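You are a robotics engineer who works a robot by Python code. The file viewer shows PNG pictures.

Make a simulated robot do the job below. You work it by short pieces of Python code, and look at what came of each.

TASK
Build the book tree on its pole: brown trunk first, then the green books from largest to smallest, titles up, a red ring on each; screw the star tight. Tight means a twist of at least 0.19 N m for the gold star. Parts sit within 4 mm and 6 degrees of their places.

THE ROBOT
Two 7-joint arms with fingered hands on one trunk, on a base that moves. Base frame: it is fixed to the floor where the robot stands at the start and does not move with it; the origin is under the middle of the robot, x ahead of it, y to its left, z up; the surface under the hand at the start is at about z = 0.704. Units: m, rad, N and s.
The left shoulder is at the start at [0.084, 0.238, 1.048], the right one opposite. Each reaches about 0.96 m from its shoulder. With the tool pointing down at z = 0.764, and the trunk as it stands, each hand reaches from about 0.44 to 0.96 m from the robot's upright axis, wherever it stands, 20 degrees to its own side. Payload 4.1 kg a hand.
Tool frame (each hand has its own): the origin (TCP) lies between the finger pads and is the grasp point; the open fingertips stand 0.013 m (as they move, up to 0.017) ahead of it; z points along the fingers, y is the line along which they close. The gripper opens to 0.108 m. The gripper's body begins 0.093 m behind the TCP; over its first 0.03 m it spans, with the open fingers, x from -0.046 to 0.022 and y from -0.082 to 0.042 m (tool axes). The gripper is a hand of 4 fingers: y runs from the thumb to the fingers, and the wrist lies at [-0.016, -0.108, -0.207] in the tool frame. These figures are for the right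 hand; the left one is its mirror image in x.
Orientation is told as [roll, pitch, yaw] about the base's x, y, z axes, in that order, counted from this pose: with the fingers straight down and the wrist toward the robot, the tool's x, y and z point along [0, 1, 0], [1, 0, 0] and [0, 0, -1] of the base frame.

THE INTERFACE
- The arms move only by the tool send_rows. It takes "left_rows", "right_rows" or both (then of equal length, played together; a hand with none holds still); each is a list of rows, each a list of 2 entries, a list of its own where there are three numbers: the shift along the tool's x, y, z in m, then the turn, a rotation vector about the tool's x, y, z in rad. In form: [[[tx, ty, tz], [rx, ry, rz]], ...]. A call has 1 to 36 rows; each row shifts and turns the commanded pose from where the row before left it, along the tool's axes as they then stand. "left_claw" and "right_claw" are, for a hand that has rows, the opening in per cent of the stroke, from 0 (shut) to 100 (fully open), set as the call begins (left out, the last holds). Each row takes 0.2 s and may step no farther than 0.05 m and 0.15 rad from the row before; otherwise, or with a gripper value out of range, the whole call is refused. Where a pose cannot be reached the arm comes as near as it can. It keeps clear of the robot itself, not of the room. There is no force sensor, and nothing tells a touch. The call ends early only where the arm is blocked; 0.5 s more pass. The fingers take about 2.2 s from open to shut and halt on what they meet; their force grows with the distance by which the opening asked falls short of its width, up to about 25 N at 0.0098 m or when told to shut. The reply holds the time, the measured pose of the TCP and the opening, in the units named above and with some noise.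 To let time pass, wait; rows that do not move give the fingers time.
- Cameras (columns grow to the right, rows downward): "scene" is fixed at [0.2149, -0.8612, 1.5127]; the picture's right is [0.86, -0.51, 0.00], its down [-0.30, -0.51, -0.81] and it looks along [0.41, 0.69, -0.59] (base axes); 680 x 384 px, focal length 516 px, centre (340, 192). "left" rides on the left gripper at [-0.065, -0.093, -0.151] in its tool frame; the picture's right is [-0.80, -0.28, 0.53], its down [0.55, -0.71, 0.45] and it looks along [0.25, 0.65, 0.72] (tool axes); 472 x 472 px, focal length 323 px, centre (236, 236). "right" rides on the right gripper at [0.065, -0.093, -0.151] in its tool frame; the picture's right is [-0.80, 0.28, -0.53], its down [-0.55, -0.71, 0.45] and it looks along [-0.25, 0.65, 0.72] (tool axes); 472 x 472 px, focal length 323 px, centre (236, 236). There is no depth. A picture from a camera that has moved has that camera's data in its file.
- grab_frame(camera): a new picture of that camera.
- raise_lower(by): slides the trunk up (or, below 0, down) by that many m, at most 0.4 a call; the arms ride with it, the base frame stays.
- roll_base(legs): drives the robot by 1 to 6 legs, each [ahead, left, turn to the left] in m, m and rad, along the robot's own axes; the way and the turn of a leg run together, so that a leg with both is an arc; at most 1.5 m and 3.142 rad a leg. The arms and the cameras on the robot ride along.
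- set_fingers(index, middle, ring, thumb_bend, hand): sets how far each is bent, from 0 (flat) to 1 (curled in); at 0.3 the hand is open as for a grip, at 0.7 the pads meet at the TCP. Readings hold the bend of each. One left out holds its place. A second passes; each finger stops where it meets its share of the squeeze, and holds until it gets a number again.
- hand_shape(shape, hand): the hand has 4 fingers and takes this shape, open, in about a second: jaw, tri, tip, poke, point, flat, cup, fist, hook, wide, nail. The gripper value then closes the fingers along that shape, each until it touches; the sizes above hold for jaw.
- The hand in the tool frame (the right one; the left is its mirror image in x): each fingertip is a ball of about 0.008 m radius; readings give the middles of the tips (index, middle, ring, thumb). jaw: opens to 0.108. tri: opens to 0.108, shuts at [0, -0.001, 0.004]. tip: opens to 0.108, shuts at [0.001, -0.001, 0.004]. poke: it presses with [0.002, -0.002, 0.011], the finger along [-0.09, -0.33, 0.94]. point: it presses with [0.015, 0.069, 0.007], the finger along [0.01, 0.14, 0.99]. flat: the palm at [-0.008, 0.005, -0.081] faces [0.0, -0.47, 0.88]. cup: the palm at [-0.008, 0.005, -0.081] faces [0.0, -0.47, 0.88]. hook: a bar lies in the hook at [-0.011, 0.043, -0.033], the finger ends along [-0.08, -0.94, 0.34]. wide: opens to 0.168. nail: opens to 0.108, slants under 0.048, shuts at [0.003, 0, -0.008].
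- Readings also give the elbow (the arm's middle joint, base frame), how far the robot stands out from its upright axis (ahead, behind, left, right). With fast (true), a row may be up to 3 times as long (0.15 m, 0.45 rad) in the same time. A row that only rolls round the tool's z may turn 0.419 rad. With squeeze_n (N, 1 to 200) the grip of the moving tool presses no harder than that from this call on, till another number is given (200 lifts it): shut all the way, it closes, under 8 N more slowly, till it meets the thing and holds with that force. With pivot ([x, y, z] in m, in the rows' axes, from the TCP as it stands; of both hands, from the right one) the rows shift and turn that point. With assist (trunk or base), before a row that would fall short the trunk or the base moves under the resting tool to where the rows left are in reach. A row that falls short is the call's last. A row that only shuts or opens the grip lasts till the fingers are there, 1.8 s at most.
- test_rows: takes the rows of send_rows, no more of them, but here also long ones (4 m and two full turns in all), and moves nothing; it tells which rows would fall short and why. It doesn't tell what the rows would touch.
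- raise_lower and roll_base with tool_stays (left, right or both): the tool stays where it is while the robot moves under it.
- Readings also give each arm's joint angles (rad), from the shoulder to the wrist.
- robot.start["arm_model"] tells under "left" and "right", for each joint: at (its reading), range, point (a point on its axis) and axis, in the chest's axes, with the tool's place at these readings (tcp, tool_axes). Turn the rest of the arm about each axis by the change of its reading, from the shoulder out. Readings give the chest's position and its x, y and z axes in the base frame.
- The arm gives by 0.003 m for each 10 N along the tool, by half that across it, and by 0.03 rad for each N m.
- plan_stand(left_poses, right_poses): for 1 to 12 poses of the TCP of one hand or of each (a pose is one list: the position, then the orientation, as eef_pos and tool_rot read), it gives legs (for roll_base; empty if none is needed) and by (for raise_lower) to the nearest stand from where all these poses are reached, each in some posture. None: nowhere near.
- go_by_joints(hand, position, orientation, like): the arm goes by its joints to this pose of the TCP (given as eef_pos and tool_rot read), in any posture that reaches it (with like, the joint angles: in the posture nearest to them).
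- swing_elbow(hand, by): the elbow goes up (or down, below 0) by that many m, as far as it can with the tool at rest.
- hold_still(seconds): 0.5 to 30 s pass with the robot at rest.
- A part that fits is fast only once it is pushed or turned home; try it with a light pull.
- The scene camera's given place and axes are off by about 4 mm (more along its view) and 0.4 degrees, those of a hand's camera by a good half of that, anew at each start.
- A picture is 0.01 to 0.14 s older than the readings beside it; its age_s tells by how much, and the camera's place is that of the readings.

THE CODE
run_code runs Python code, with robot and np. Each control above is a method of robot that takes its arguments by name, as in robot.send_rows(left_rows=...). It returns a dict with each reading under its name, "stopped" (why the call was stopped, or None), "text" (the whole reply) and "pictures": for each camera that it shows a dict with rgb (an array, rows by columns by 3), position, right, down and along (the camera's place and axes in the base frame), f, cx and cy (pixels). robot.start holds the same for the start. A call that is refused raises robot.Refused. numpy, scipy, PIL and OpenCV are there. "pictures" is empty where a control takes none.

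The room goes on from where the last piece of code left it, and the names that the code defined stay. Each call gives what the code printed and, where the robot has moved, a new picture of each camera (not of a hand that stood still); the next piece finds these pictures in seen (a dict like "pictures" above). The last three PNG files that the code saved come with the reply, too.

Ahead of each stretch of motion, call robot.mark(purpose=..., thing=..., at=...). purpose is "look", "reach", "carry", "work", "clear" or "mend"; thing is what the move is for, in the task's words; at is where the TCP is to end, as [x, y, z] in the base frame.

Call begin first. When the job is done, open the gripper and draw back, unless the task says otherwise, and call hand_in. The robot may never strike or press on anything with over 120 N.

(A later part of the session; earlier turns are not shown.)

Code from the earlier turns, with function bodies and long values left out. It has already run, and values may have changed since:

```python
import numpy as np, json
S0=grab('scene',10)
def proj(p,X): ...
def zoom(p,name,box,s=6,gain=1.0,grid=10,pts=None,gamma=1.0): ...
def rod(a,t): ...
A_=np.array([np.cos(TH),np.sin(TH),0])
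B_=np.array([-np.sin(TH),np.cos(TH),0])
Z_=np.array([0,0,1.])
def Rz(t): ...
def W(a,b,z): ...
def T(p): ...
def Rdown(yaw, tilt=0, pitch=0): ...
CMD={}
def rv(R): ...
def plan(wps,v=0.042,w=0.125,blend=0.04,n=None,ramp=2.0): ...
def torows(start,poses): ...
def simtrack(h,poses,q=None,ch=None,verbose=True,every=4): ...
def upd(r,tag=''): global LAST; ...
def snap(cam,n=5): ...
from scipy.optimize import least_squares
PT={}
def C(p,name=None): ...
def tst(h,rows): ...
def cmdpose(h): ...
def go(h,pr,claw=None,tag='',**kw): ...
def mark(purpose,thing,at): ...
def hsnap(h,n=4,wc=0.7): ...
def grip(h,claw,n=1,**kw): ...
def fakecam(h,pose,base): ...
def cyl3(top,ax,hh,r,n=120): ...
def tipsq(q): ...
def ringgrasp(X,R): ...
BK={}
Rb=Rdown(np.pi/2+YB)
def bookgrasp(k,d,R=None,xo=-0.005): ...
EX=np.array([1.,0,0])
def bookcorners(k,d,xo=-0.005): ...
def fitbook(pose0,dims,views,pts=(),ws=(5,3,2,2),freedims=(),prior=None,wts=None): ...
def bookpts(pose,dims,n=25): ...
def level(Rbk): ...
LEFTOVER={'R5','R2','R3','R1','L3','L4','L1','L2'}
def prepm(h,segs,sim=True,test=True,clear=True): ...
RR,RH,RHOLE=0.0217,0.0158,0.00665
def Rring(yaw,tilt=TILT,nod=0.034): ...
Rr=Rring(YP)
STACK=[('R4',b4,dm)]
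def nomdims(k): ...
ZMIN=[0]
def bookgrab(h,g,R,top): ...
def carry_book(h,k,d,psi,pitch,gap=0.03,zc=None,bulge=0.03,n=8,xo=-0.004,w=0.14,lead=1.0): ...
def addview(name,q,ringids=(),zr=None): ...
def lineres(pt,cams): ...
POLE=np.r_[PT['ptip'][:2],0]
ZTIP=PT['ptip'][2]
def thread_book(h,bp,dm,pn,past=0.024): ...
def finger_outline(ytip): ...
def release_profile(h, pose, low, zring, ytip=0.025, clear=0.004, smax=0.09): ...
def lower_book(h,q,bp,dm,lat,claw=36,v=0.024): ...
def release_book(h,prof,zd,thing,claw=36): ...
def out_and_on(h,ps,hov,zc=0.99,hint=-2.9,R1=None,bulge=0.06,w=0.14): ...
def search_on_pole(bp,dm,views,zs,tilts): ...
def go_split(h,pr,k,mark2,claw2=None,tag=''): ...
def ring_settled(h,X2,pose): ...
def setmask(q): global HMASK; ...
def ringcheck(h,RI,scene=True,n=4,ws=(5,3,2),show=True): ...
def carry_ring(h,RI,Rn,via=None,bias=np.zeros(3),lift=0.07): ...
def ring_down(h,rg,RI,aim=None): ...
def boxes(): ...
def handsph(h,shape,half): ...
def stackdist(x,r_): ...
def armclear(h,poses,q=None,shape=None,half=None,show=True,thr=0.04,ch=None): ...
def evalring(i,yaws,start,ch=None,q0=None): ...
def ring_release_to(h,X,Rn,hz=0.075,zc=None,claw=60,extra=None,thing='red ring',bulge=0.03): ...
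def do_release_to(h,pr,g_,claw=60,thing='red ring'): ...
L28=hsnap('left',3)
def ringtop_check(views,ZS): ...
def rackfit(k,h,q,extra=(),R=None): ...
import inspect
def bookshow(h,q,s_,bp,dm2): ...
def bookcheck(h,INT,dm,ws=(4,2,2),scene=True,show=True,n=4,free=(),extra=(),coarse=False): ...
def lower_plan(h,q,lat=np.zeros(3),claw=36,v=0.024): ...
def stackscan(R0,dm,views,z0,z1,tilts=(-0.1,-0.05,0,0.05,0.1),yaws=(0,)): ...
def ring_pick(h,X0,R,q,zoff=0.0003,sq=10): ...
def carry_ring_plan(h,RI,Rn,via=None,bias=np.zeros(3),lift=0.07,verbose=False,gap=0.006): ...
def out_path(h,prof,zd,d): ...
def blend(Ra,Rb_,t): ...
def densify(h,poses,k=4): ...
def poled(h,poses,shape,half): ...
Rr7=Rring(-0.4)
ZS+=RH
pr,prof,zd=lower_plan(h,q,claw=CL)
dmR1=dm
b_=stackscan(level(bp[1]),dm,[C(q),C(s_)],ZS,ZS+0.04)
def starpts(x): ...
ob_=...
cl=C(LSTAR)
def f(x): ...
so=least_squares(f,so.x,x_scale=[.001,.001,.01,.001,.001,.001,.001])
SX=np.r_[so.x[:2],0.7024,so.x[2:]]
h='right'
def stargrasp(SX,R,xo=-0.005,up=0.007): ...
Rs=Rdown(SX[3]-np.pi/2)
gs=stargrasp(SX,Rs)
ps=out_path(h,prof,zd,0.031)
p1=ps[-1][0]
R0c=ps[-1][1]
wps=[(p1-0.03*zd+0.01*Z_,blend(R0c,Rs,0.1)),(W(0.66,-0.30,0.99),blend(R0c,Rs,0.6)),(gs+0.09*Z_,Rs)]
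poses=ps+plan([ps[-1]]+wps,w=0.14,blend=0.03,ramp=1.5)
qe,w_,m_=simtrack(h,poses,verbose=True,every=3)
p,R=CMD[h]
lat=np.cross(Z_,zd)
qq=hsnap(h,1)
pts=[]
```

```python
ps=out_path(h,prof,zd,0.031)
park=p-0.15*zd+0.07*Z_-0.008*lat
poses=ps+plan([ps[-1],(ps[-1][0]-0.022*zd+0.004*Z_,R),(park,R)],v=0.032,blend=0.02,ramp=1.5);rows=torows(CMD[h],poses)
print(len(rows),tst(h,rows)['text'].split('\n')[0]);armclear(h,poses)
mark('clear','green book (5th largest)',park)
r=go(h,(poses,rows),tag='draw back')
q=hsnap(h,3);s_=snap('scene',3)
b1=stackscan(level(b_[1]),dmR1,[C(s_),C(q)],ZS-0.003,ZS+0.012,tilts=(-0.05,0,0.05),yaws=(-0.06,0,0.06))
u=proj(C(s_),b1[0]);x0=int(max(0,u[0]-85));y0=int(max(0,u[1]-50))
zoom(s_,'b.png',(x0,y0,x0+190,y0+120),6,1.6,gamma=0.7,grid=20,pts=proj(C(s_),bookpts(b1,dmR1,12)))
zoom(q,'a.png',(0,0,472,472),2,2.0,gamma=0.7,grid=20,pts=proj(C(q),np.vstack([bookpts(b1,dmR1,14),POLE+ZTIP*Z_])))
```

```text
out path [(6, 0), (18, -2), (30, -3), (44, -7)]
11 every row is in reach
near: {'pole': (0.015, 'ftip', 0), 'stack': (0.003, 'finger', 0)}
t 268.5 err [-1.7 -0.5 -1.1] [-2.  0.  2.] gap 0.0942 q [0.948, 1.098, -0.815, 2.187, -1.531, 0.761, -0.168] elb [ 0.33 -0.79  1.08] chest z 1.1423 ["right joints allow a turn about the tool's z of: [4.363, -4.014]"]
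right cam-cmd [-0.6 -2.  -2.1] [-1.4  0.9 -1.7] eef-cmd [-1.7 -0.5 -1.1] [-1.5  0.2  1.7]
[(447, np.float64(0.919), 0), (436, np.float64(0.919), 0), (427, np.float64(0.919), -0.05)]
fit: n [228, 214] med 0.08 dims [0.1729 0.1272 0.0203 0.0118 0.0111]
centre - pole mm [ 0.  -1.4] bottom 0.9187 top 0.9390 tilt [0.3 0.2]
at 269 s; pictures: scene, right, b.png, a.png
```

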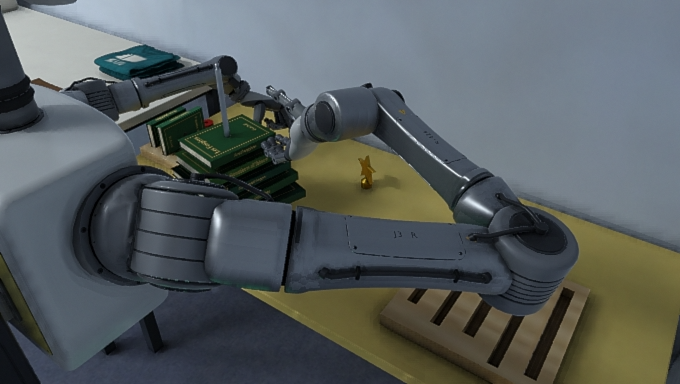

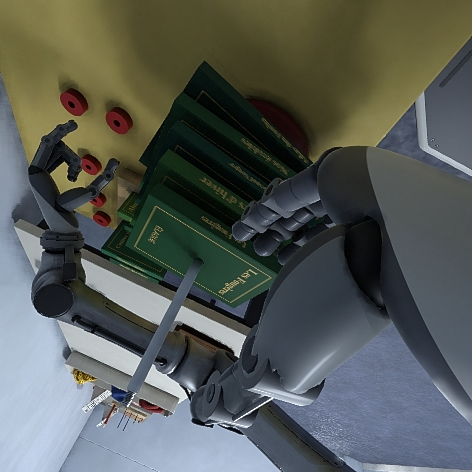

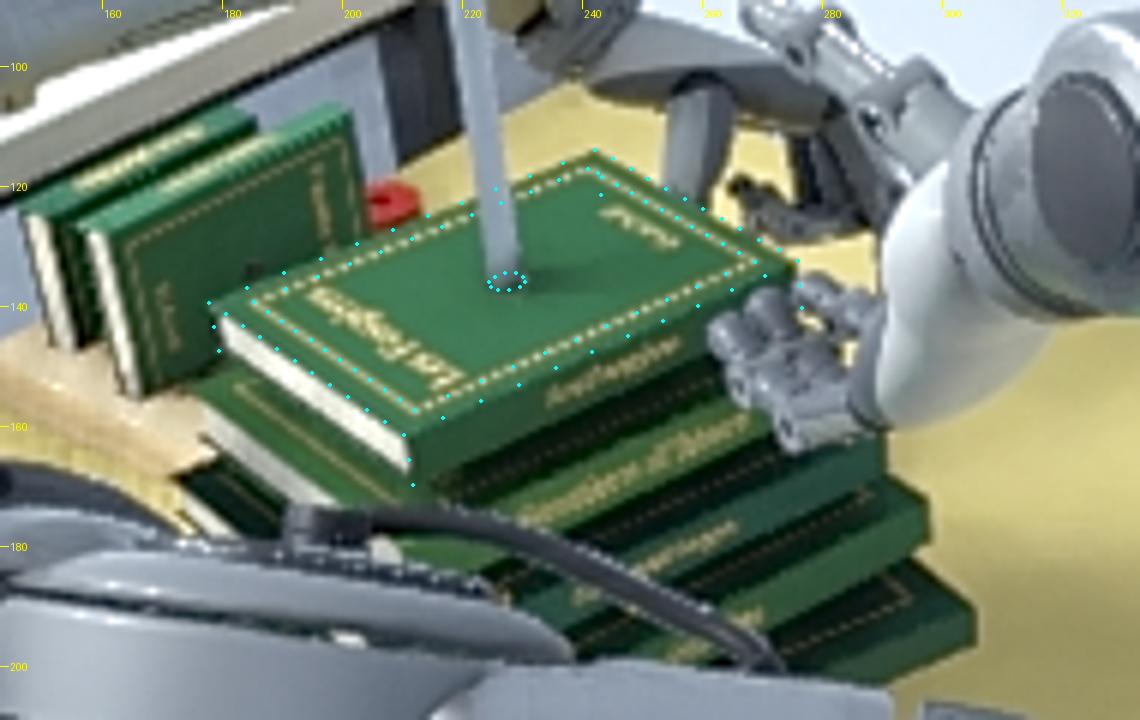

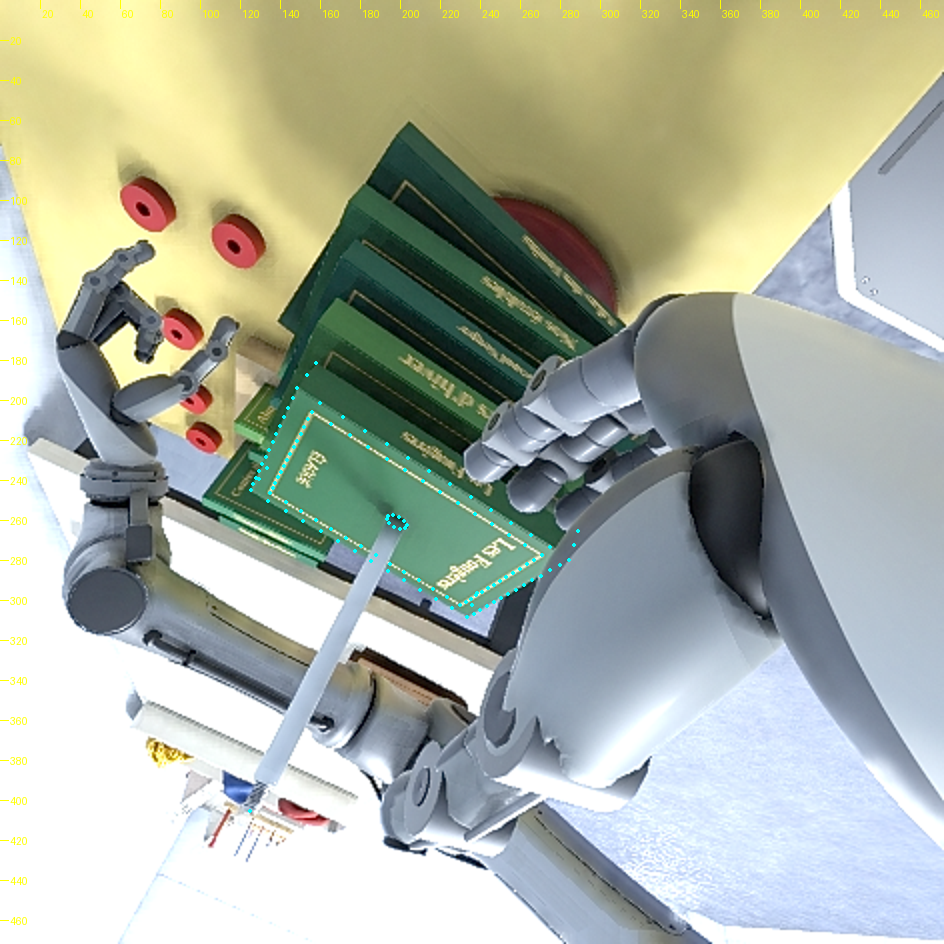

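```python
STACK.append(('R1',b1,dmR1));ZS=0.9390
h='left';ql=hsnap(h,3)
g_=ringgrasp(PT['r7'],Rr7);pr=prepm(h,[([(g_,Rr7)],dict(v=0.022,ramp=2))])
RI=ring_pick(h,PT['r7'],Rr7,ql,zoff=0.0005)
if RI is not None:
    pr=carry_ring_plan(h,RI,Rr,verbose=True,lift=0.12)
    print(poled(h,densify(h,pr[0],2),'tip',0.018).round(3))
```

```text
left cam-cmd [ 2.2 -0.1 -1.3] [ 0.5  3.7 -3.8] eef-cmd [ 1.3 -0.1 -0.1] [ 1.9  3.  -6.2]
n 6 q [ 0.83  0.65 -0.64  0.99  1.6  -0.98 -0.13] arm-pole 0.21 margin 0.96 hand-pole (np.float64(0.177), 5, 0)
near: {'L1': (0.024, 'flange', 5)}
every row is in reach
ring at [0.6965 0.292 ] moved mm [ 0.6 -0.3] n 50 med 0.08
t 270.0 err [ 0.9  1.2 -0.3] [-1.  2. -4.] gap 0.0681 q [0.824, 0.658, -0.642, 1.014, 1.595, -0.976, -0.122] elb [0.37 0.15 0.96] chest z 1.1424 ["left joints allow a turn about the tool's z of: [0.349, -1.745]"]
left cam-cmd [ 1.6  0.8 -0.9] [-0.   2.7 -3.1] eef-cmd [ 0.9  1.2 -0.3] [-1.   2.  -4.1]
tips z [0.7128 0.715 ]
ring at [0.6964 0.2926] moved mm [0.2 0.4] n 114 med 0.14
t 273.3 err [ 0.5  1.6 -0.6] [ 3.  1. -5.] gap 0.0375 q [0.822, 0.66, -0.642, 1.016, 1.593, -0.974, -0.122] elb [0.37 0.16 0.96] chest z 1.1423 ["left joints allow a turn about the tool's z of: [0.349, -1.745]"]
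[-0.0018, 0.0221, 0.0045] [0.0018, -0.0297, 0.0023]
left cam-cmd [ 1.3  1.1 -1.2] [ 0.9  2.8 -2.8] eef-cmd [ 0.5  1.6 -0.6] [ 3.   1.1 -5.2]
ring at [0.6941 0.2923] moved mm [-2.3 -0.3] n 79 med 0.13
in tool [-0.0008 -0.002   0.0005]
0 tcp [ 0.75 -0.02  0.72] [ 0.83  0.66 -0.64  1.01  1.59 -0.98 -0.11] e0.000 elb [0.37 0.15 0.96] wr [0.71 0.13 0.89] pole 0.21
2 tcp [ 0.75 -0.02  0.74] [ 0.83  0.69 -0.64  1.07  1.58 -0.99 -0.06] e0.000 elb [0.37 0.16 0.97] wr [0.71 0.13 0.91] pole 0.21
4 tcp [ 0.75 -0.02  0.78] [ 0.84  0.74 -0.63  1.17  1.57 -1.02  0.03] e0.000 elb [0.37 0.18 0.98] wr [0.71 0.13 0.95] pole 0.21
6 tcp [ 0.75 -0.02  0.86] [ 0.88  0.82 -0.61  1.32  1.58 -1.1   0.16] e0.000 elb [0.37 0.2  1.01] wr [0.7  0.13 1.03] pole 0.22
8 tcp [ 0.72 -0.03  0.93] [ 0.92  0.91 -0.58  1.48  1.64 -1.19  0.25] e0.000 elb [0.36 0.22 1.04] wr [0.68 0.13 1.1 ] pole 0.21
10 tcp [ 0.69 -0.04  1.  ] [ 0.98  0.98 -0.54  1.58  1.71 -1.28  0.32] e0.000 elb [0.36 0.23 1.07] wr [0.67 0.12 1.17] pole 0.21
12 tcp [ 0.66 -0.05  1.07] [ 1.06  1.03 -0.5   1.64  1.81 -1.37  0.37] e0.000 elb [0.36 0.24 1.11] wr [0.65 0.11 1.24] pole 0.24
14 tcp [ 0.62 -0.06  1.13] [ 1.12  1.09 -0.46  1.75  1.9  -1.42  0.47] e0.000 elb [0.35 0.25 1.13] wr [0.61 0.1  1.3 ] pole 0.26
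16 tcp [ 0.55 -0.08  1.15] [ 1.07  1.19 -0.4   2.01  1.95 -1.35  0.65] e0.000 elb [0.32 0.28 1.14] wr [0.54 0.08 1.32] pole 0.26
18 tcp [ 0.52 -0.09  1.13] [ 1.01  1.23 -0.38  2.13  1.94 -1.29  0.7 ] e0.000 elb [0.3  0.29 1.14] wr [0.51 0.07 1.3 ] pole 0.25
n 19 q [ 1.01  1.23 -0.38  2.13  1.94 -1.29  0.7 ] margin 0.38 arm-pole 0.21 hand-pole (np.float64(0.029), 18, 6)
near: {'L1': (0.026, 'flange', 0), 'pole': (0.016, 'ttip', 18)}
every row is in reach
[0.18  0.18  0.18  0.18  0.18  0.18  0.18  0.18  0.18  0.18  0.18  0.18  0.177 0.174 0.169 0.164 0.158 0.153 0.148 0.144 0.142 0.143 0.145 0.138 0.131 0.124
 0.117 0.11  0.096 0.083 0.067 0.053 0.04  0.031 0.023 0.02  0.017 0.016]
at 273 s; pictures: scene, left, a.png
```

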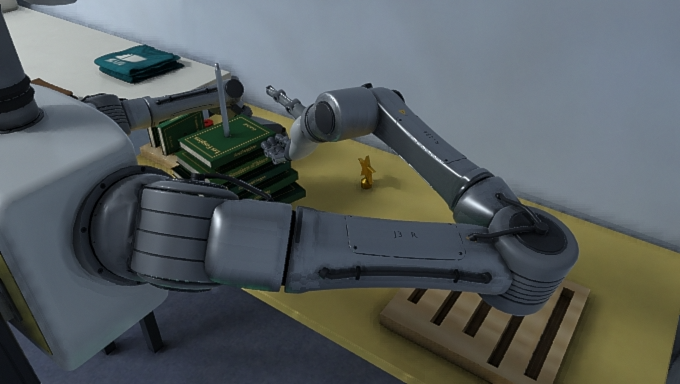

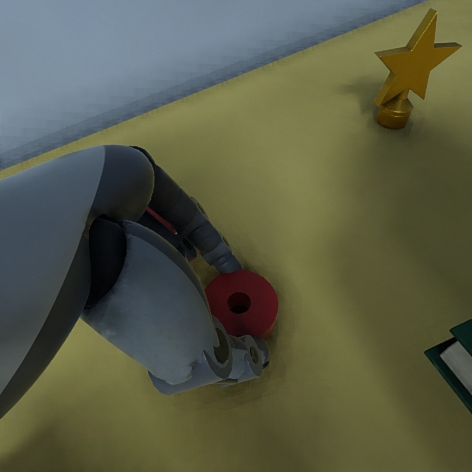

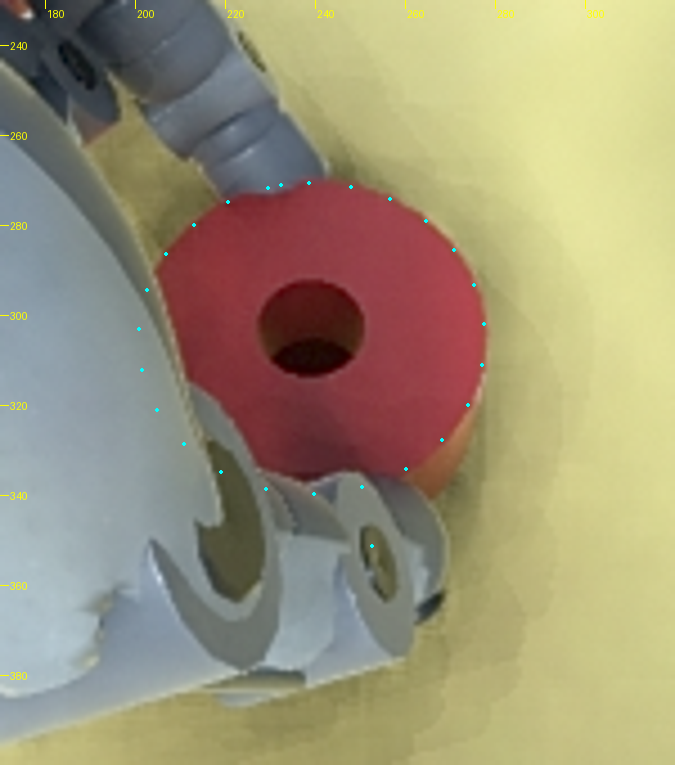

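```python
LSTAR2=hsnap('left',6)
mark('carry','red ring',np.r_[pr[0][-1][0][:2],ZS+RH])
r=go(h,pr,tag='ring over')
rg,RI,q,s_=ringcheck(h,RI)
qr=hsnap('right',3);cr=C(qr);u=proj(cr,POLE+ZTIP*Z_);x0,y0=int(u[0]-45),int(u[1]-45)
zoom(qr,'c.png',(x0,y0,x0+90,y0+100),8,1.6,gamma=0.7,grid=20,pts=proj(cr,np.vstack([cyl3(rg[0],rg[1],RH,RR,24),[POLE+z*Z_ for z in np.arange(1.05,1.108,0.0057)]])))
```

```text
left cam-cmd [ 1.3  1.1 -1.2] [ 0.9  2.8 -2.8] eef-cmd [ 0.5  1.6 -0.6] [ 3.   1.1 -5.2]
t 277.7 err [1.2 1.7 1.4] [-0.  2.  2.] gap 0.0365 q [0.981, 1.227, -0.367, 2.15, 1.922, -1.285, 0.707] elb [0.3  0.29 1.14] chest z 1.1483 ["left joints allow a turn about the tool's z of: [2.094, -2.967]"]
left cam-cmd [0.8 1.6 0.1] [-0.9  0.9  1.4] eef-cmd [1.2 1.7 1.4] [-0.5  2.3  1.9]
ring fit n [69, 48, 18, 55] med 0.12
bottom hole - pole mm [0.9 1.3] z 1.1156 tilt [0.  1.1] in tool [-0.0013 -0.0027 -0.0012] [-0.517 -0.048 -0.855]
right cam-cmd [-0.8 -1.6 -2.2] [-1.5  1.1 -1.6] eef-cmd [-1.8 -0.1 -1.2] [0.4 0.8 0.7]
at 278 s; pictures: scene, left, a.png, b.png, c.png
```

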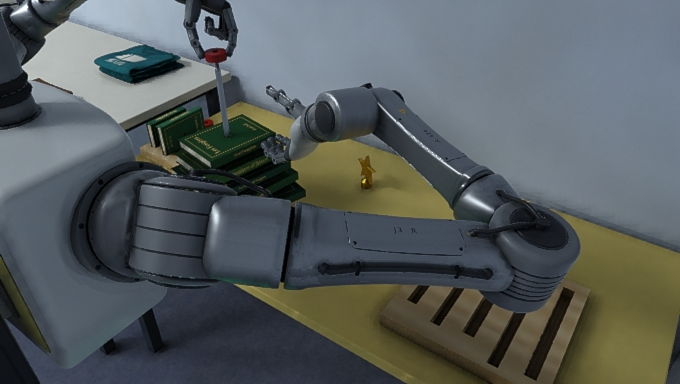

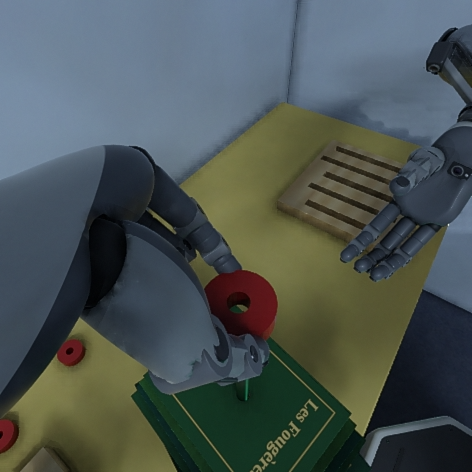

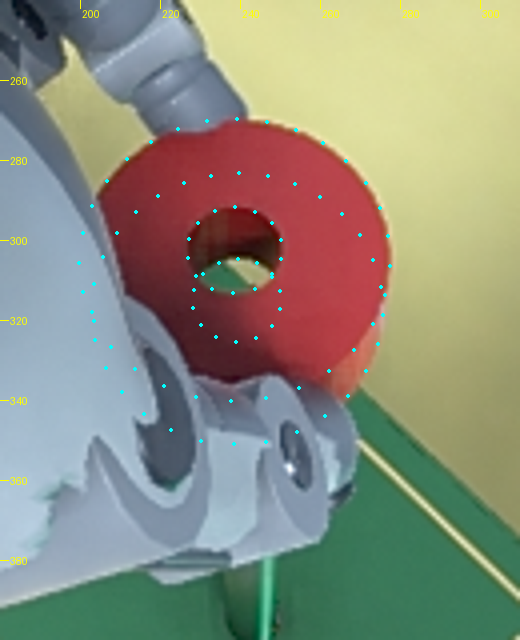

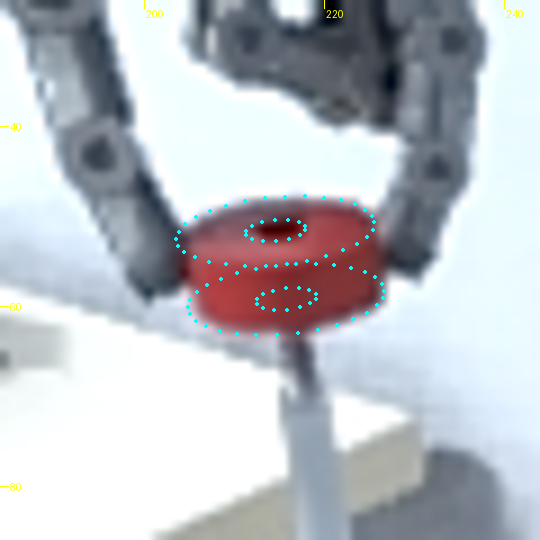

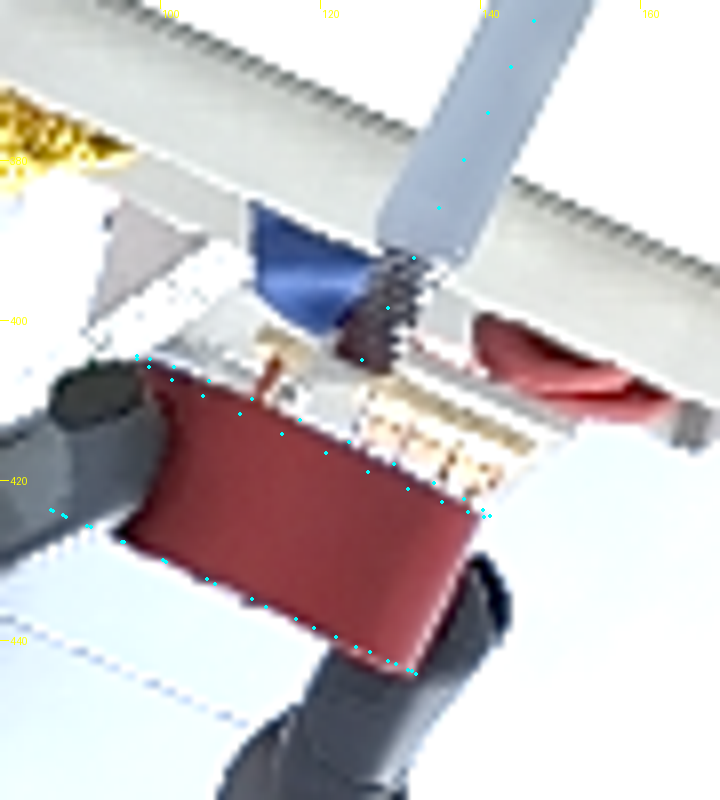

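```python
rg,RI,q,s_=ring_down(h,rg,RI)
LF={}
for k in('L3','L4','L1','L2'):
    dm_=nomdims(k);dm_=(dm_[0],0.737*dm_[0],dm_[2],dm_[3]);b=BK[k];c=W(b['c'][0],b['c'][1],b['top']-dm_[1]/2);ZMIN[0]=0.74
    bp_,dm_,Ms=fitbook((c,Rb),dm_,[C(L28),C(S0),C(s_) if s_ else C(S0)][:2],ws=(5,3,2),freedims=(0,2),prior=[.003,.003,.001,.01,.01,.01]);ZMIN[0]=0
    print(k,'centre',T(bp_[0]),'was',T(c),'top z %.4f'%(bp_[0][2]+dm_[1]/2),'rot',np.degrees(rv(Rb.T@bp_[1])).round(1));LF[k]=(bp_,dm_)
zoom(L28,'a.png',(70,40,380,280),3.5,2.0,gamma=0.7,grid=20,pts=proj(C(L28),np.vstack([bookcorn for k in LF for bookcorn in [LF[k][0][0]+np.array([[sx*LF[k][1][0]/2,sy*LF[k][1][2]/2,sz*LF[k][1][1]/2] for sx in np.linspace(-1,1,7) for sy in(-1,1) for sz in(-1,)]+[[sx*LF[k][1][0]/2,sy*LF[k][1][2]/2,sz*LF[k][1][1]/2] for sx in(-1,1) for sy in(-1,1) for sz in np.linspace(-1,0.5,5)])@LF[k][0][1].T]])))
```

```text
near: {'pole': (0.009, 'ttip', 3), 'stack': (0.003, 'ttip', 13)}
t 281.0 err [ 0.1 -0.7 -0.1] [-2.  3.  2.] gap 0.0358 q [0.653, 1.155, -0.503, 2.232, 1.621, -1.077, 0.578] elb [0.27 0.3  1.05] chest z 1.1483 ["left joints allow a turn about the tool's z of: [3.316, -2.443]"]
left cam-cmd [ 1.  -0.4  0.4] [-2.3  1.8  1.2] eef-cmd [ 0.1 -0.7 -0.1] [-2.4  2.7  1.9]
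ring fit n [63, 40, 0] med 0.09
bottom hole - pole mm [-1.6 -0.3] z 0.9421 tilt [ 0.2 -1.2] in tool [-0.0021 -0.0035 -0.0025] [-0.544 -0.021 -0.839]
fit: n [111, 158] med 0.12 dims [0.1382 0.1095 0.0176 0.0101 0.0106]
L3 centre [0.6591 0.2569 0.7681] was [0.6525 0.2553 0.7678] top z 0.8229 rot [-1.7  0.3  0. ]
fit: n [47, 108] med 0.17 dims [0.1184 0.0919 0.017  0.0085 0.0089]
L4 centre [0.6625 0.3168 0.7555] was [0.6515 0.3159 0.7613] top z 0.8014 rot [ 0.2  0.  -0. ]
fit: n [101, 46] med 0.08 dims [0.1047 0.0734 0.0172 0.0068 0.0071]
L1 centre [0.6537 0.1321 0.7565] was [0.6493 0.1292 0.7557] top z 0.7932 rot [-0.2  0.1  0.1]
fit: n [94, 91] med 0.21 dims [0.0953 0.0644 0.0162 0.0059 0.0062]
L2 centre [0.6474 0.196  0.7518] was [0.6518 0.1913 0.7472] top z 0.7840 rot [-0.9  7.2  2.6]
at 281 s; pictures: scene, left, a.png
```

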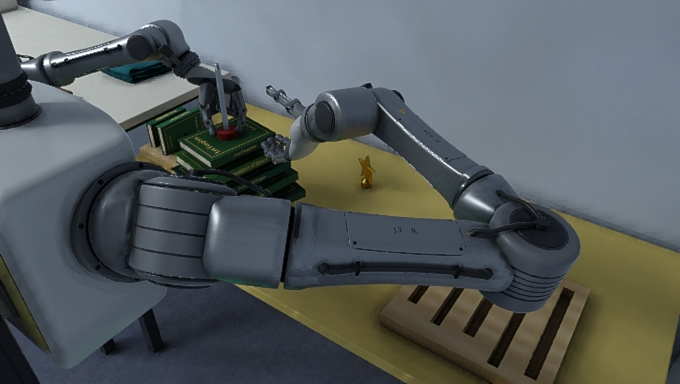

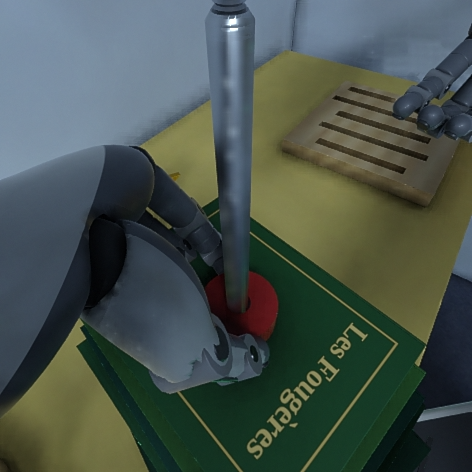

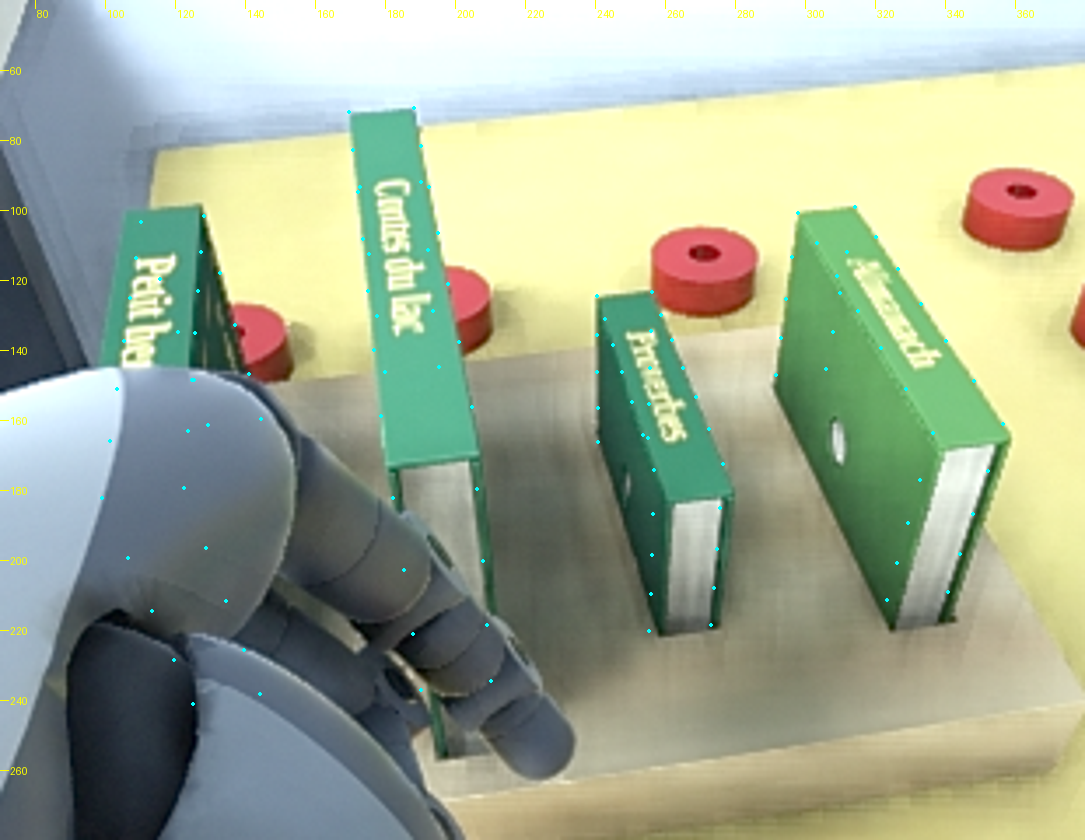

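```python
zoom(S0,'b.png',(135,95,245,185),10,1.8,gamma=0.7,grid=10)
```

```text
at 281 s; pictures: b.png
```

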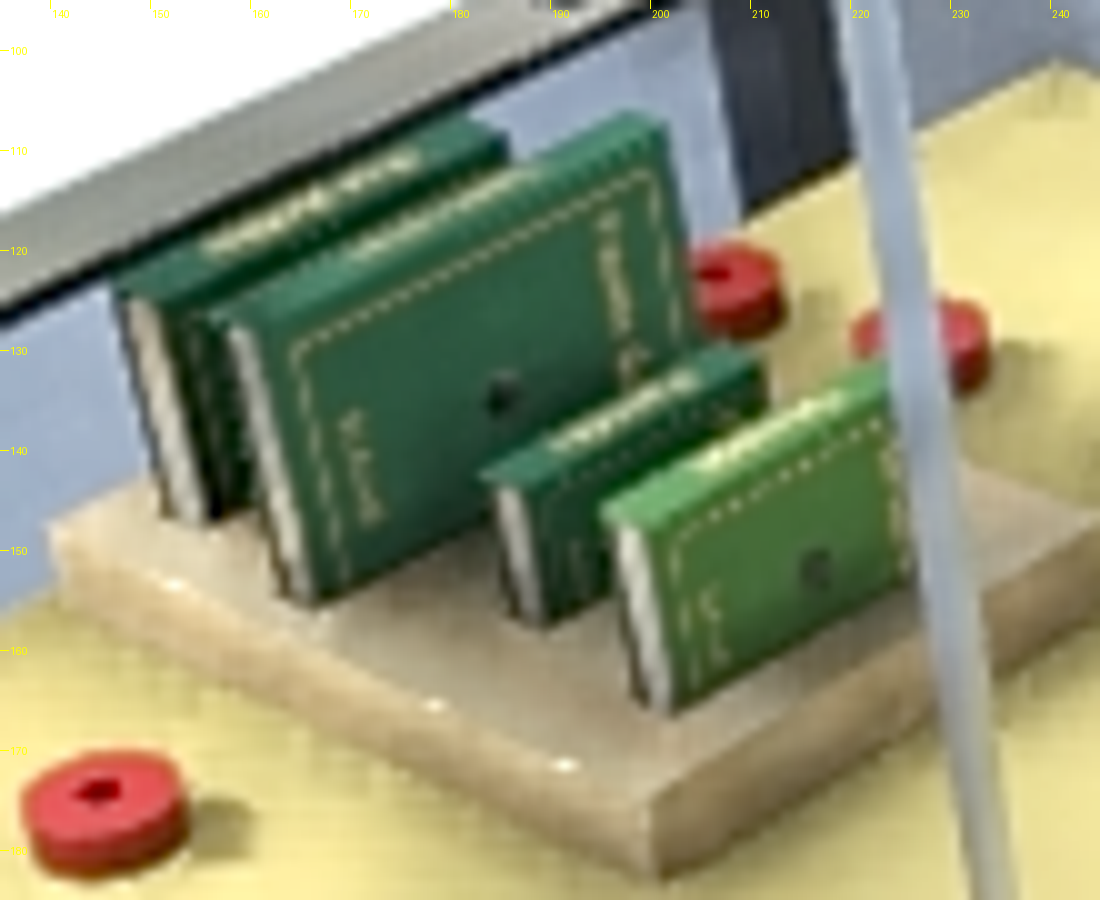

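```python
cs0,c28=C(S0),C(L28)
fs=lambda u:np.array(u)/10+[135,95];fl=lambda u:np.array(u)/3.5+[70,40]
# (sa, sb, depth in half-widths)
OB={'L3':[(cs0,(-1,1,0),fs((210,315))),(cs0,(-1,-1,0),fs((253,332))),(cs0,(1,1,0),fs((625,108))),(cs0,(1,-1,0),fs((667,125))),(cs0,(0,-1,1),fs((502,397))),(c28,(1,1,0),fl((350,113))),(c28,(1,-1,0),fl((415,109))),(c28,(-1,1,0),fl((387,462))),(c28,(-1,-1,0),fl((479,457)))],
'L4':[(cs0,(-1,1,0),fs((112,285))),(cs0,(-1,-1,0),fs((160,303))),(cs0,(1,1,0),fs((462,115))),(cs0,(1,-1,0),fs((508,135))),(c28,(1,1,0),fl((125,210))),(c28,(1,-1,0),fl((202,205)))],
'L2':[(cs0,(-1,1,0),fs((483,472))),(cs0,(-1,-1,0),fs((528,487))),(cs0,(1,1,0),fs((718,340))),(cs0,(1,-1,0),fs((763,358))),(c28,(1,1,0),fl((597,297))),(c28,(1,-1,0),fl((652,292))),(c28,(-1,1,0),fl((667,497))),(c28,(-1,-1,0),fl((735,492))),(c28,(0,1,1),fl((626,484)))],
'L1':[(cs0,(-1,1,0),fs((602,511))),(cs0,(-1,-1,0),fs((648,528))),(cs0,(0,-1,1),fs((815,567))),(c28,(1,1,0),fl((798,212))),(c28,(1,-1,0),fl((857,207))),(c28,(-1,1,0),fl((943,447))),(c28,(-1,-1,0),fl((1011,440))),(c28,(0,1,1),fl((838,441)))]}
for k,ob_k in OB.items():
    def f(x):
        return np.r_[np.concatenate([proj(c,W(x[0]+s[0]*x[3]/2,x[1]+s[1]*x[4]/2+s[0]*x[3]/2*x[6],x[2]-s[2]*x[5]/2))-u for c,s,u in ob_k]),(x[5]-0.737*x[3])/0.005,x[6]/0.01]
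    b=BK[k];so=least_squares(f,[*b['c'][:2],b['top'],b['L'],0.018,b['W'],0],x_scale=0.001);x=so.x
    print(k,x.round(4),'res %.2f'%np.abs(so.fun).max());LF[k]=x
```

```text
L3 [0.6515 0.2552 0.8229 0.1515 0.0173 0.1114 0.0048] res 0.88
L4 [0.653  0.3178 0.807  0.1281 0.0204 0.0944 0.001 ] res 0.40
L2 [0.6526 0.1932 0.7782 0.0902 0.0166 0.0655 0.0062] res 0.63
L1 [0.6535 0.1307 0.7917 0.1111 0.017  0.0808 0.0029] res 0.57
at 281 s; pictures: none, as the robot has not moved
```

```python
for k,x in LF.items():
    BK[k]=dict(c=np.array([x[0],x[1],x[2]]),L=x[3],th=x[4],top=x[2],W=x[5])
DL={'L3':0.026,'L4':0.019,'L1':0.0135,'L2':0.007}
h='left'
def lgrasp(k,R=None): return bookgrasp(k,DL[k],R=R,xo=0.005)
def to_book_left(k,zc=None,hz=0.025):
    p0,R=CMD[h];g=lgrasp(k);hov=g+(DL[k]+hz)*Z_;p1=p0-0.085*R[:,2]
    mid=hov+0.4*(p1-hov)*[1,1,0];mid[2]=zc or max(p1[2]-0.02,hov[2]+0.08)
    wps=[(p1,R),(mid,blend(R,Rb,0.6)),(hov+0.05*Z_,blend(R,Rb,0.95)),(hov,Rb)]
    return g,wps
g,wps=to_book_left('L3')
poses=plan([CMD[h]]+wps,v=0.038,w=0.135,blend=0.03,ramp=2.5)
qe,w_,m_=simtrack(h,poses,verbose=True,every=2);armclear(h,poses,shape='jaw',half=0.02,thr=0.05);print(len(poses),m_)
print(tst(h,torows(CMD[h],poses+plan([poses[-1],(g,Rb)])))['text'][:200])
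armclear(h,plan([poses[-1],(g,Rb)]),q=qe,shape='jaw',half=0.017,thr=0.05)
```

```text
0 tcp [ 0.52 -0.09  0.96] [ 0.68  1.16 -0.49  2.21  1.66 -1.09  0.56] e0.000 elb [0.27 0.3  1.05] wr [0.51 0.07 1.13] pole 0.15
2 tcp [ 0.54 -0.06  1.02] [ 0.77  1.21 -0.43  2.11  1.8  -1.18  0.52] e0.000 elb [0.28 0.3  1.09] wr [0.53 0.1  1.19] pole 0.19
4 tcp [ 0.56 -0.02  1.02] [ 0.76  1.31 -0.45  2.14  1.67 -1.16  0.75] e0.000 elb [0.25 0.32 1.11] wr [0.52 0.12 1.21] pole 0.21
6 tcp [0.57 0.02 1.02] [ 0.75  1.38 -0.49  2.17  1.51 -1.17  1.  ] e0.000 elb [0.24 0.33 1.13] wr [0.51 0.13 1.21] pole 0.21
8 tcp [0.59 0.06 1.01] [ 0.77  1.42 -0.54  2.17  1.36 -1.25  1.24] e0.000 elb [0.23 0.33 1.14] wr [0.5  0.13 1.22] pole 0.21
10 tcp [0.6  0.09 1.01] [ 0.81  1.42 -0.61  2.15  1.24 -1.37  1.46] e0.000 elb [0.23 0.33 1.15] wr [0.51 0.13 1.22] pole 0.21
12 tcp [0.61 0.13 1.  ] [ 0.87  1.4  -0.69  2.1   1.15 -1.52  1.65] e0.000 elb [0.25 0.32 1.15] wr [0.52 0.13 1.22] pole 0.20
14 tcp [0.63 0.17 0.97] [ 0.89  1.35 -0.8   2.01  1.04 -1.63  1.82] e0.000 elb [0.26 0.31 1.14] wr [0.55 0.13 1.19] pole 0.19
16 tcp [0.64 0.22 0.93] [ 0.92  1.28 -0.9   1.86  0.95 -1.72  1.96] e0.000 elb [0.28 0.3  1.12] wr [0.59 0.14 1.15] pole 0.19
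18 tcp [0.66 0.25 0.89] [ 0.94  1.18 -1.01  1.65  0.89 -1.79  2.1 ] e0.000 elb [0.31 0.28 1.1 ] wr [0.63 0.15 1.1 ] pole 0.22
20 tcp [0.66 0.26 0.85] [ 0.93  1.12 -1.06  1.58  0.87 -1.79  2.19] e0.000 elb [0.32 0.27 1.08] wr [0.64 0.15 1.05] pole 0.21
near: {'pole': (0.012, 'ttip', 0), 'stack': (-0.003, 'ftip', 0), 'L3': (0.018, 'ftip', 20), 'L4': (0.035, 'ftip', 20)}
21 0.212272027026007
every row is in reach
left fingertips at the last pose, as now bent (base frame): [[0.484, 0.524, 0.794], [0.486, 0.497, 0.861], [0.471, 0.488, 0.869], [0.504, 0.476, 0.795]]
near: {'L3': (0.005, 'ftip', 2), 'L4': (0.001, 'finger', 2), 'L2': (0.021, 'ttip', 2)}
at 281 s; pictures: scene
```

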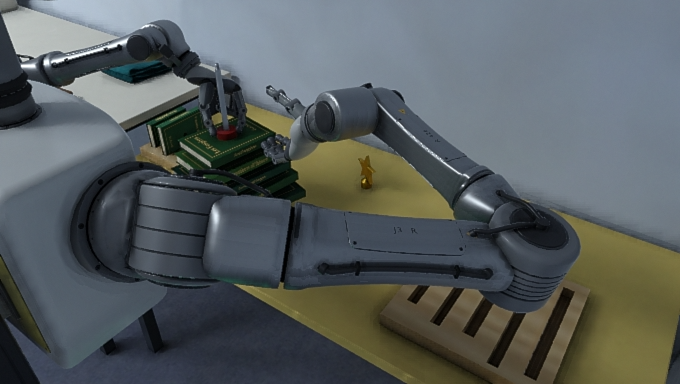

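```python
def fclear(k,kn,d,claw):
    O=finger_outline(0.0078+claw/100*0.0535)[0];y0=BK[kn]['c'][1]-BK[kn]['th']/2-BK[k]['c'][1];z0=(BK[k]['top']-d)-BK[kn]['top']
    return np.hypot(np.maximum(y0-O[:,0],0),np.maximum(z0-O[:,1],0)).min()
for d in(0.026,0.023,0.02,0.018):print('L3',d,[round(fclear('L3','L4',d,c),4) for c in(24,27,30,34)])
for d in(0.0135,0.01):print('L1',d,[round(fclear('L1','L2',d,c),4) for c in(24,27,30,34)])
def carry_left_plan(k,d,psi,pitch,start,q0=None,gap=0.03,n=8,xo=0.005,lead=1.0,bulge=0.0,verbose=False,R0b=None):
    b=BK[k];g_,R0b=start
    Rend=Rz(psi)@R0b@rod(EX,np.pi/2+pitch);zd=Rend[:,2]*[1,1,0];zd/=np.linalg.norm(zd)
    zmid=ZTIP+b['th']/2
    end=POLE+(zmid+0.034)*Z_-(b['W']-d+gap)*zd-xo*Rend[:,0]
    fin=POLE+(zmid+0.02)*Z_-(b['W']/2-d-0.001)*zd-xo*Rend[:,0]
    z1=max([BK[j]['top'] for j in LEFTOVER if j!=k]+[0.76])+0.02+b['W']-d
    top=np.array([g_[0],g_[1],z1]);wps=[]
    for t in np.arange(1,n+1)/n:
        p=top+(end-top)*t+bulge*np.sin(np.pi*t)*A_+0.02*np.sin(np.pi*t)*Z_
        wps.append((p,Rz(psi*t)@R0b@rod(EX,(np.pi/2+pitch)*t**lead)))
    wps+=[(fin+0.012*Z_-0.03*zd,Rend),(fin,Rend)]
    poses=plan([start,(top,R0b)]+wps,v=0.04,w=0.13,blend=0.024,ramp=3.5)
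    qe,w_,m_=simtrack('left',poses,q=q0,verbose=verbose,every=3);print('psi',psi,'n',len(poses),'q',qe.round(2),'margin %.2f'%m_,end=' ');armclear('left',poses,q=q0,shape='jaw',half=0.01)
    cs=bookcorners(k,d,xo);X=np.array([[p+R@c_ for c_ in cs] for p,R in poses])
    if verbose:
        for i in range(0,len(X),3):print(i,np.array([T(x) for x in X[i]]).min(0).round(3),np.array([T(x) for x in X[i]]).max(0).round(3))
    INT=(np.array([xo,0,0])+rod(EX,-pitch)@np.array([0,0,b['W']/2-d-0.001]),rod(EX,-pitch))
    return poses,INT,qe
qg=simtrack(h,plan([poses[-1],(g,Rb)]),q=qe,verbose=False)[0]
for psi in(-0.3,-0.15,0,0.15,0.3,0.5):
    P_,_,q2=carry_left_plan('L3',0.022,psi,0.06,(g,Rb),q0=qg)
    q3,_,m3=simtrack(h,plan([P_[-1],(P_[-1][0]-0.12*Z_,P_[-1][1]),(P_[-1][0]-0.12*Z_-0.09*P_[-1][1][:,2],P_[-1][1])]),q=q2,verbose=False);print('   low',q3.round(2),'%.2f'%m3)
```

```text
L3 0.026 [np.float64(0.0028), np.float64(0.0016), np.float64(0.0009), np.float64(0.0)]
L3 0.023 [np.float64(0.0042), np.float64(0.0029), np.float64(0.0019), np.float64(0.0004)]
L3 0.02 [np.float64(0.0056), np.float64(0.0043), np.float64(0.0031), np.float64(0.0016)]
L3 0.018 [np.float64(0.0063), np.float64(0.0053), np.float64(0.004), np.float64(0.0024)]
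L1 0.0135 [np.float64(0.0089), np.float64(0.0076), np.float64(0.0064), np.float64(0.0049)]
L1 0.01 [np.float64(0.0105), np.float64(0.0091), np.float64(0.0079), np.float64(0.0065)]
psi -0.3 n 21 q [ 1.04  1.35 -0.64  1.82  2.55 -1.42  2.07] margin 0.16 near: {'L3': (-0.002, 'ftip', 1), 'L2': (0.032, 'ttip', 0), 'L4': (0.009, 'finger', 0), 'pole': (0.015, 'ftip', 20)}
   low [ 0.83  1.29 -0.64  1.59  2.44 -1.54  1.77] 0.32
psi -0.15 n 21 q [ 0.97  1.44 -0.59  1.94  2.53 -1.26  2.16] margin 0.15 near: {'L3': (-0.002, 'ftip', 1), 'L2': (0.032, 'ttip', 0), 'L4': (0.008, 'finger', 0), 'pole': (0.015, 'ftip', 20)}
   low [ 0.7   1.41 -0.58  1.76  2.47 -1.35  1.84] 0.34
psi 0 n 21 q [ 0.92  1.54 -0.57  2.06  2.51 -1.08  2.26] margin 0.15 near: {'L3': (-0.002, 'ftip', 1), 'L2': (0.032, 'ttip', 0), 'L4': (0.008, 'finger', 0), 'pole': (0.015, 'ftip', 20)}
   low [ 0.58  1.54 -0.55  1.91  2.51 -1.14  1.88] 0.35
psi 0.15 n 21 q [ 0.89  1.65 -0.58  2.19  2.48 -0.9   2.37] margin 0.15 near: {'L3': (-0.002, 'ftip', 1), 'L2': (0.032, 'ttip', 0), 'L4': (0.008, 'finger', 0), 'pole': (0.015, 'ftip', 20)}
   low [ 0.5   1.69 -0.56  2.06  2.58 -0.9   1.89] 0.28
psi 0.3 n 21 q [ 0.89  1.74 -0.61  2.32  2.39 -0.71  2.54] margin 0.14 near: {'L3': (-0.002, 'ftip', 1), 'L2': (0.032, 'ttip', 0), 'L4': (0.009, 'finger', 0), 'pole': (0.015, 'ftip', 20)}
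   low [ 0.48  1.84 -0.63  2.21  2.67 -0.66  1.89] 0.15
psi 0.5 n 21 q [ 0.78  1.83 -0.55  2.5   2.05 -0.5   2.98] margin 0.01 near: {'L3': (-0.002, 'ftip', 1), 'L2': (0.033, 'ttip', 0), 'L4': (0.009, 'finger', 0), 'pole': (0.015, 'ftip', 20)}
   low [ 0.55  1.98 -0.77  2.43  2.69 -0.34  1.98] 0.01
at 281 s; pictures: none, as the robot has not moved
```

```python
DL['L3']=0.019
def ring_to_book(k,claw=26,dry=False,zc=None):
    p0,R=CMD[h];p1=p0-0.085*R[:,2];g=lgrasp(k)-0.0008*B_;hov=g+(DL[k]+0.025)*Z_
    ps1=plan([(p0,R),(p1,R)],v=0.03,ramp=1.5)
    mid=hov+0.4*(p1-hov)*[1,1,0];mid[2]=zc or max(p1[2]-0.04,hov[2]+0.08)
    ps2=plan([(p1,R),(mid,blend(R,Rb,0.6)),(hov+0.04*Z_,blend(R,Rb,0.96)),(hov,Rb)],v=0.038,w=0.135,blend=0.03,ramp=2.5)
    q1,_,m1=simtrack(h,ps1,verbose=False);armclear(h,ps1,shape='tip',half=0.033)
    q2,_,m2=simtrack(h,ps2,q=q1,verbose=False);armclear(h,[(p1,R)]+ps2[:6],q=q1,shape='jaw',half=0.054);armclear(h,ps2,q=q1,shape='jaw',half=0.02)
    tx=tst(h,torows(CMD[h],ps1+ps2))['text'].split('\n')[0];print(len(ps1),len(ps2),q2.round(2),'m %.2f'%m2,tx);assert tx.startswith('every')
    if dry:return g
    mark('clear','red ring',p1);grip(h,60);go(h,(ps1,torows(CMD[h],ps1)),tag='back')
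    mark('reach','green book',g);upd(robot.hand_shape(shape='jaw',hand=h));c=cmdpose(h);print('cmd drift',((c[0]-CMD[h][0])*1000).round(1))
    if np.linalg.norm(c[0]-CMD[h][0])>0.002:CMD[h]=c
    go(h,(ps2,torows(CMD[h],ps2)),claw=claw,tag='to book');return g
g=ring_to_book('L3',dry=True)
```

```text
near: {'pole': (0.02, 'curl', 0), 'stack': (0.014, 'itip', 0)}
near: {}
near: {'L3': (0.017, 'ftip', 18), 'L4': (0.035, 'itip', 18)}
4 19 [ 0.93  1.11 -1.05  1.58  0.87 -1.8   2.18] m 0.20 every row is in reach
at 281 s; pictures: scene
```

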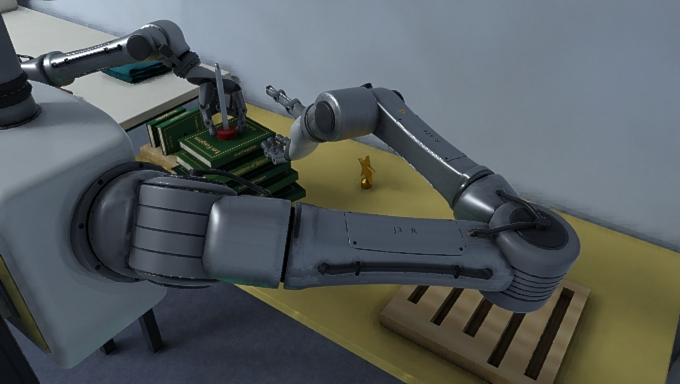

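```python
g=ring_to_book('L3');ZS+=RH
q=hsnap(h,3);s_=snap('scene',3);ringtop_check([C(s_)],ZS);print(ZS)
def lrackfit(k,q,extra=()):
    b=BK[k];dm_=(b['L'],b['W'],b['th'],(0.068*b['L'],0.091*b['W']));c=W(b['c'][0],b['c'][1],b['top']-b['W']/2);ZMIN[0]=0.74
    try: bp_,dm_,Ms=fitbook((c,Rb),dm_,[C(q)]+list(extra),ws=(5,3,2),freedims=(2,),prior=[.002,.002,.0005,.01,.01,.01])
    finally: ZMIN[0]=0
    print('centre',T(bp_[0]),'was',T(c),'top z %.4f'%(bp_[0][2]+dm_[1]/2),'rot',np.degrees(rv(Rb.T@bp_[1])).round(1),'hand',T(q['pose'][0]))
    zoom(q,'a.png',(0,100,472,472),2.2,2.2,gamma=0.7,grid=20,pts=proj(C(q),np.vstack([bookpts(bp_,dm_,14),tipsq(q)])));return bp_,dm_
bp,dm=lrackfit('L3',q,[C(S0),C(L28)])
```

```text
near: {'pole': (0.02, 'curl', 0), 'stack': (0.014, 'itip', 0)}
near: {}
near: {'L3': (0.017, 'ftip', 18), 'L4': (0.035, 'itip', 18)}
4 19 [ 0.93  1.11 -1.05  1.58  0.87 -1.8   2.18] m 0.20 every row is in reach
t 282.7 err [ 0.1 -0.6  0.2] [-1.  0. -0.] gap 0.0682 q [0.653, 1.155, -0.504, 2.232, 1.62, -1.077, 0.578] elb [0.27 0.3  1.05] chest z 1.1483 ["left joints allow a turn about the tool's z of: [3.316, -2.443]"]
t 284.3 err [0.6 0.9 0.2] [-1.  0. -0.] gap 0.0685 q [0.775, 1.204, -0.417, 2.098, 1.819, -1.194, 0.501] elb [0.28 0.3  1.09] chest z 1.1483 ["left joints allow a turn about the tool's z of: [2.967, -3.142]"]
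cmd drift [0.  0.3 0.7]
t 289.9 err [ 0.4  1.2 -1.4] [-3.  5. -3.] gap 0.0275 q [0.85, 1.07, -0.913, 1.569, 0.78, -1.859, 2.124] elb [0.32 0.26 1.06] chest z 1.148 ["left joints allow a turn about the tool's z of: [3.316, -1.396]"]
left cam-cmd [ 1.8  2.1 -1.2] [-1.1  3.7 -3.3] eef-cmd [ 0.4  1.2 -1.4] [-3.4  5.  -2.8]
0.9548
fit: n [133, 149, 92] med 0.17 dims [0.1515 0.1114 0.0177 0.0103 0.0101]
centre [0.6519 0.2555 0.7668] was [0.6515 0.2552 0.7671] top z 0.8225 rot [-0.3  0.2 -0. ] hand [0.6578 0.2553 0.8469]
at 290 s; pictures: scene, left, c.png, a.png
```

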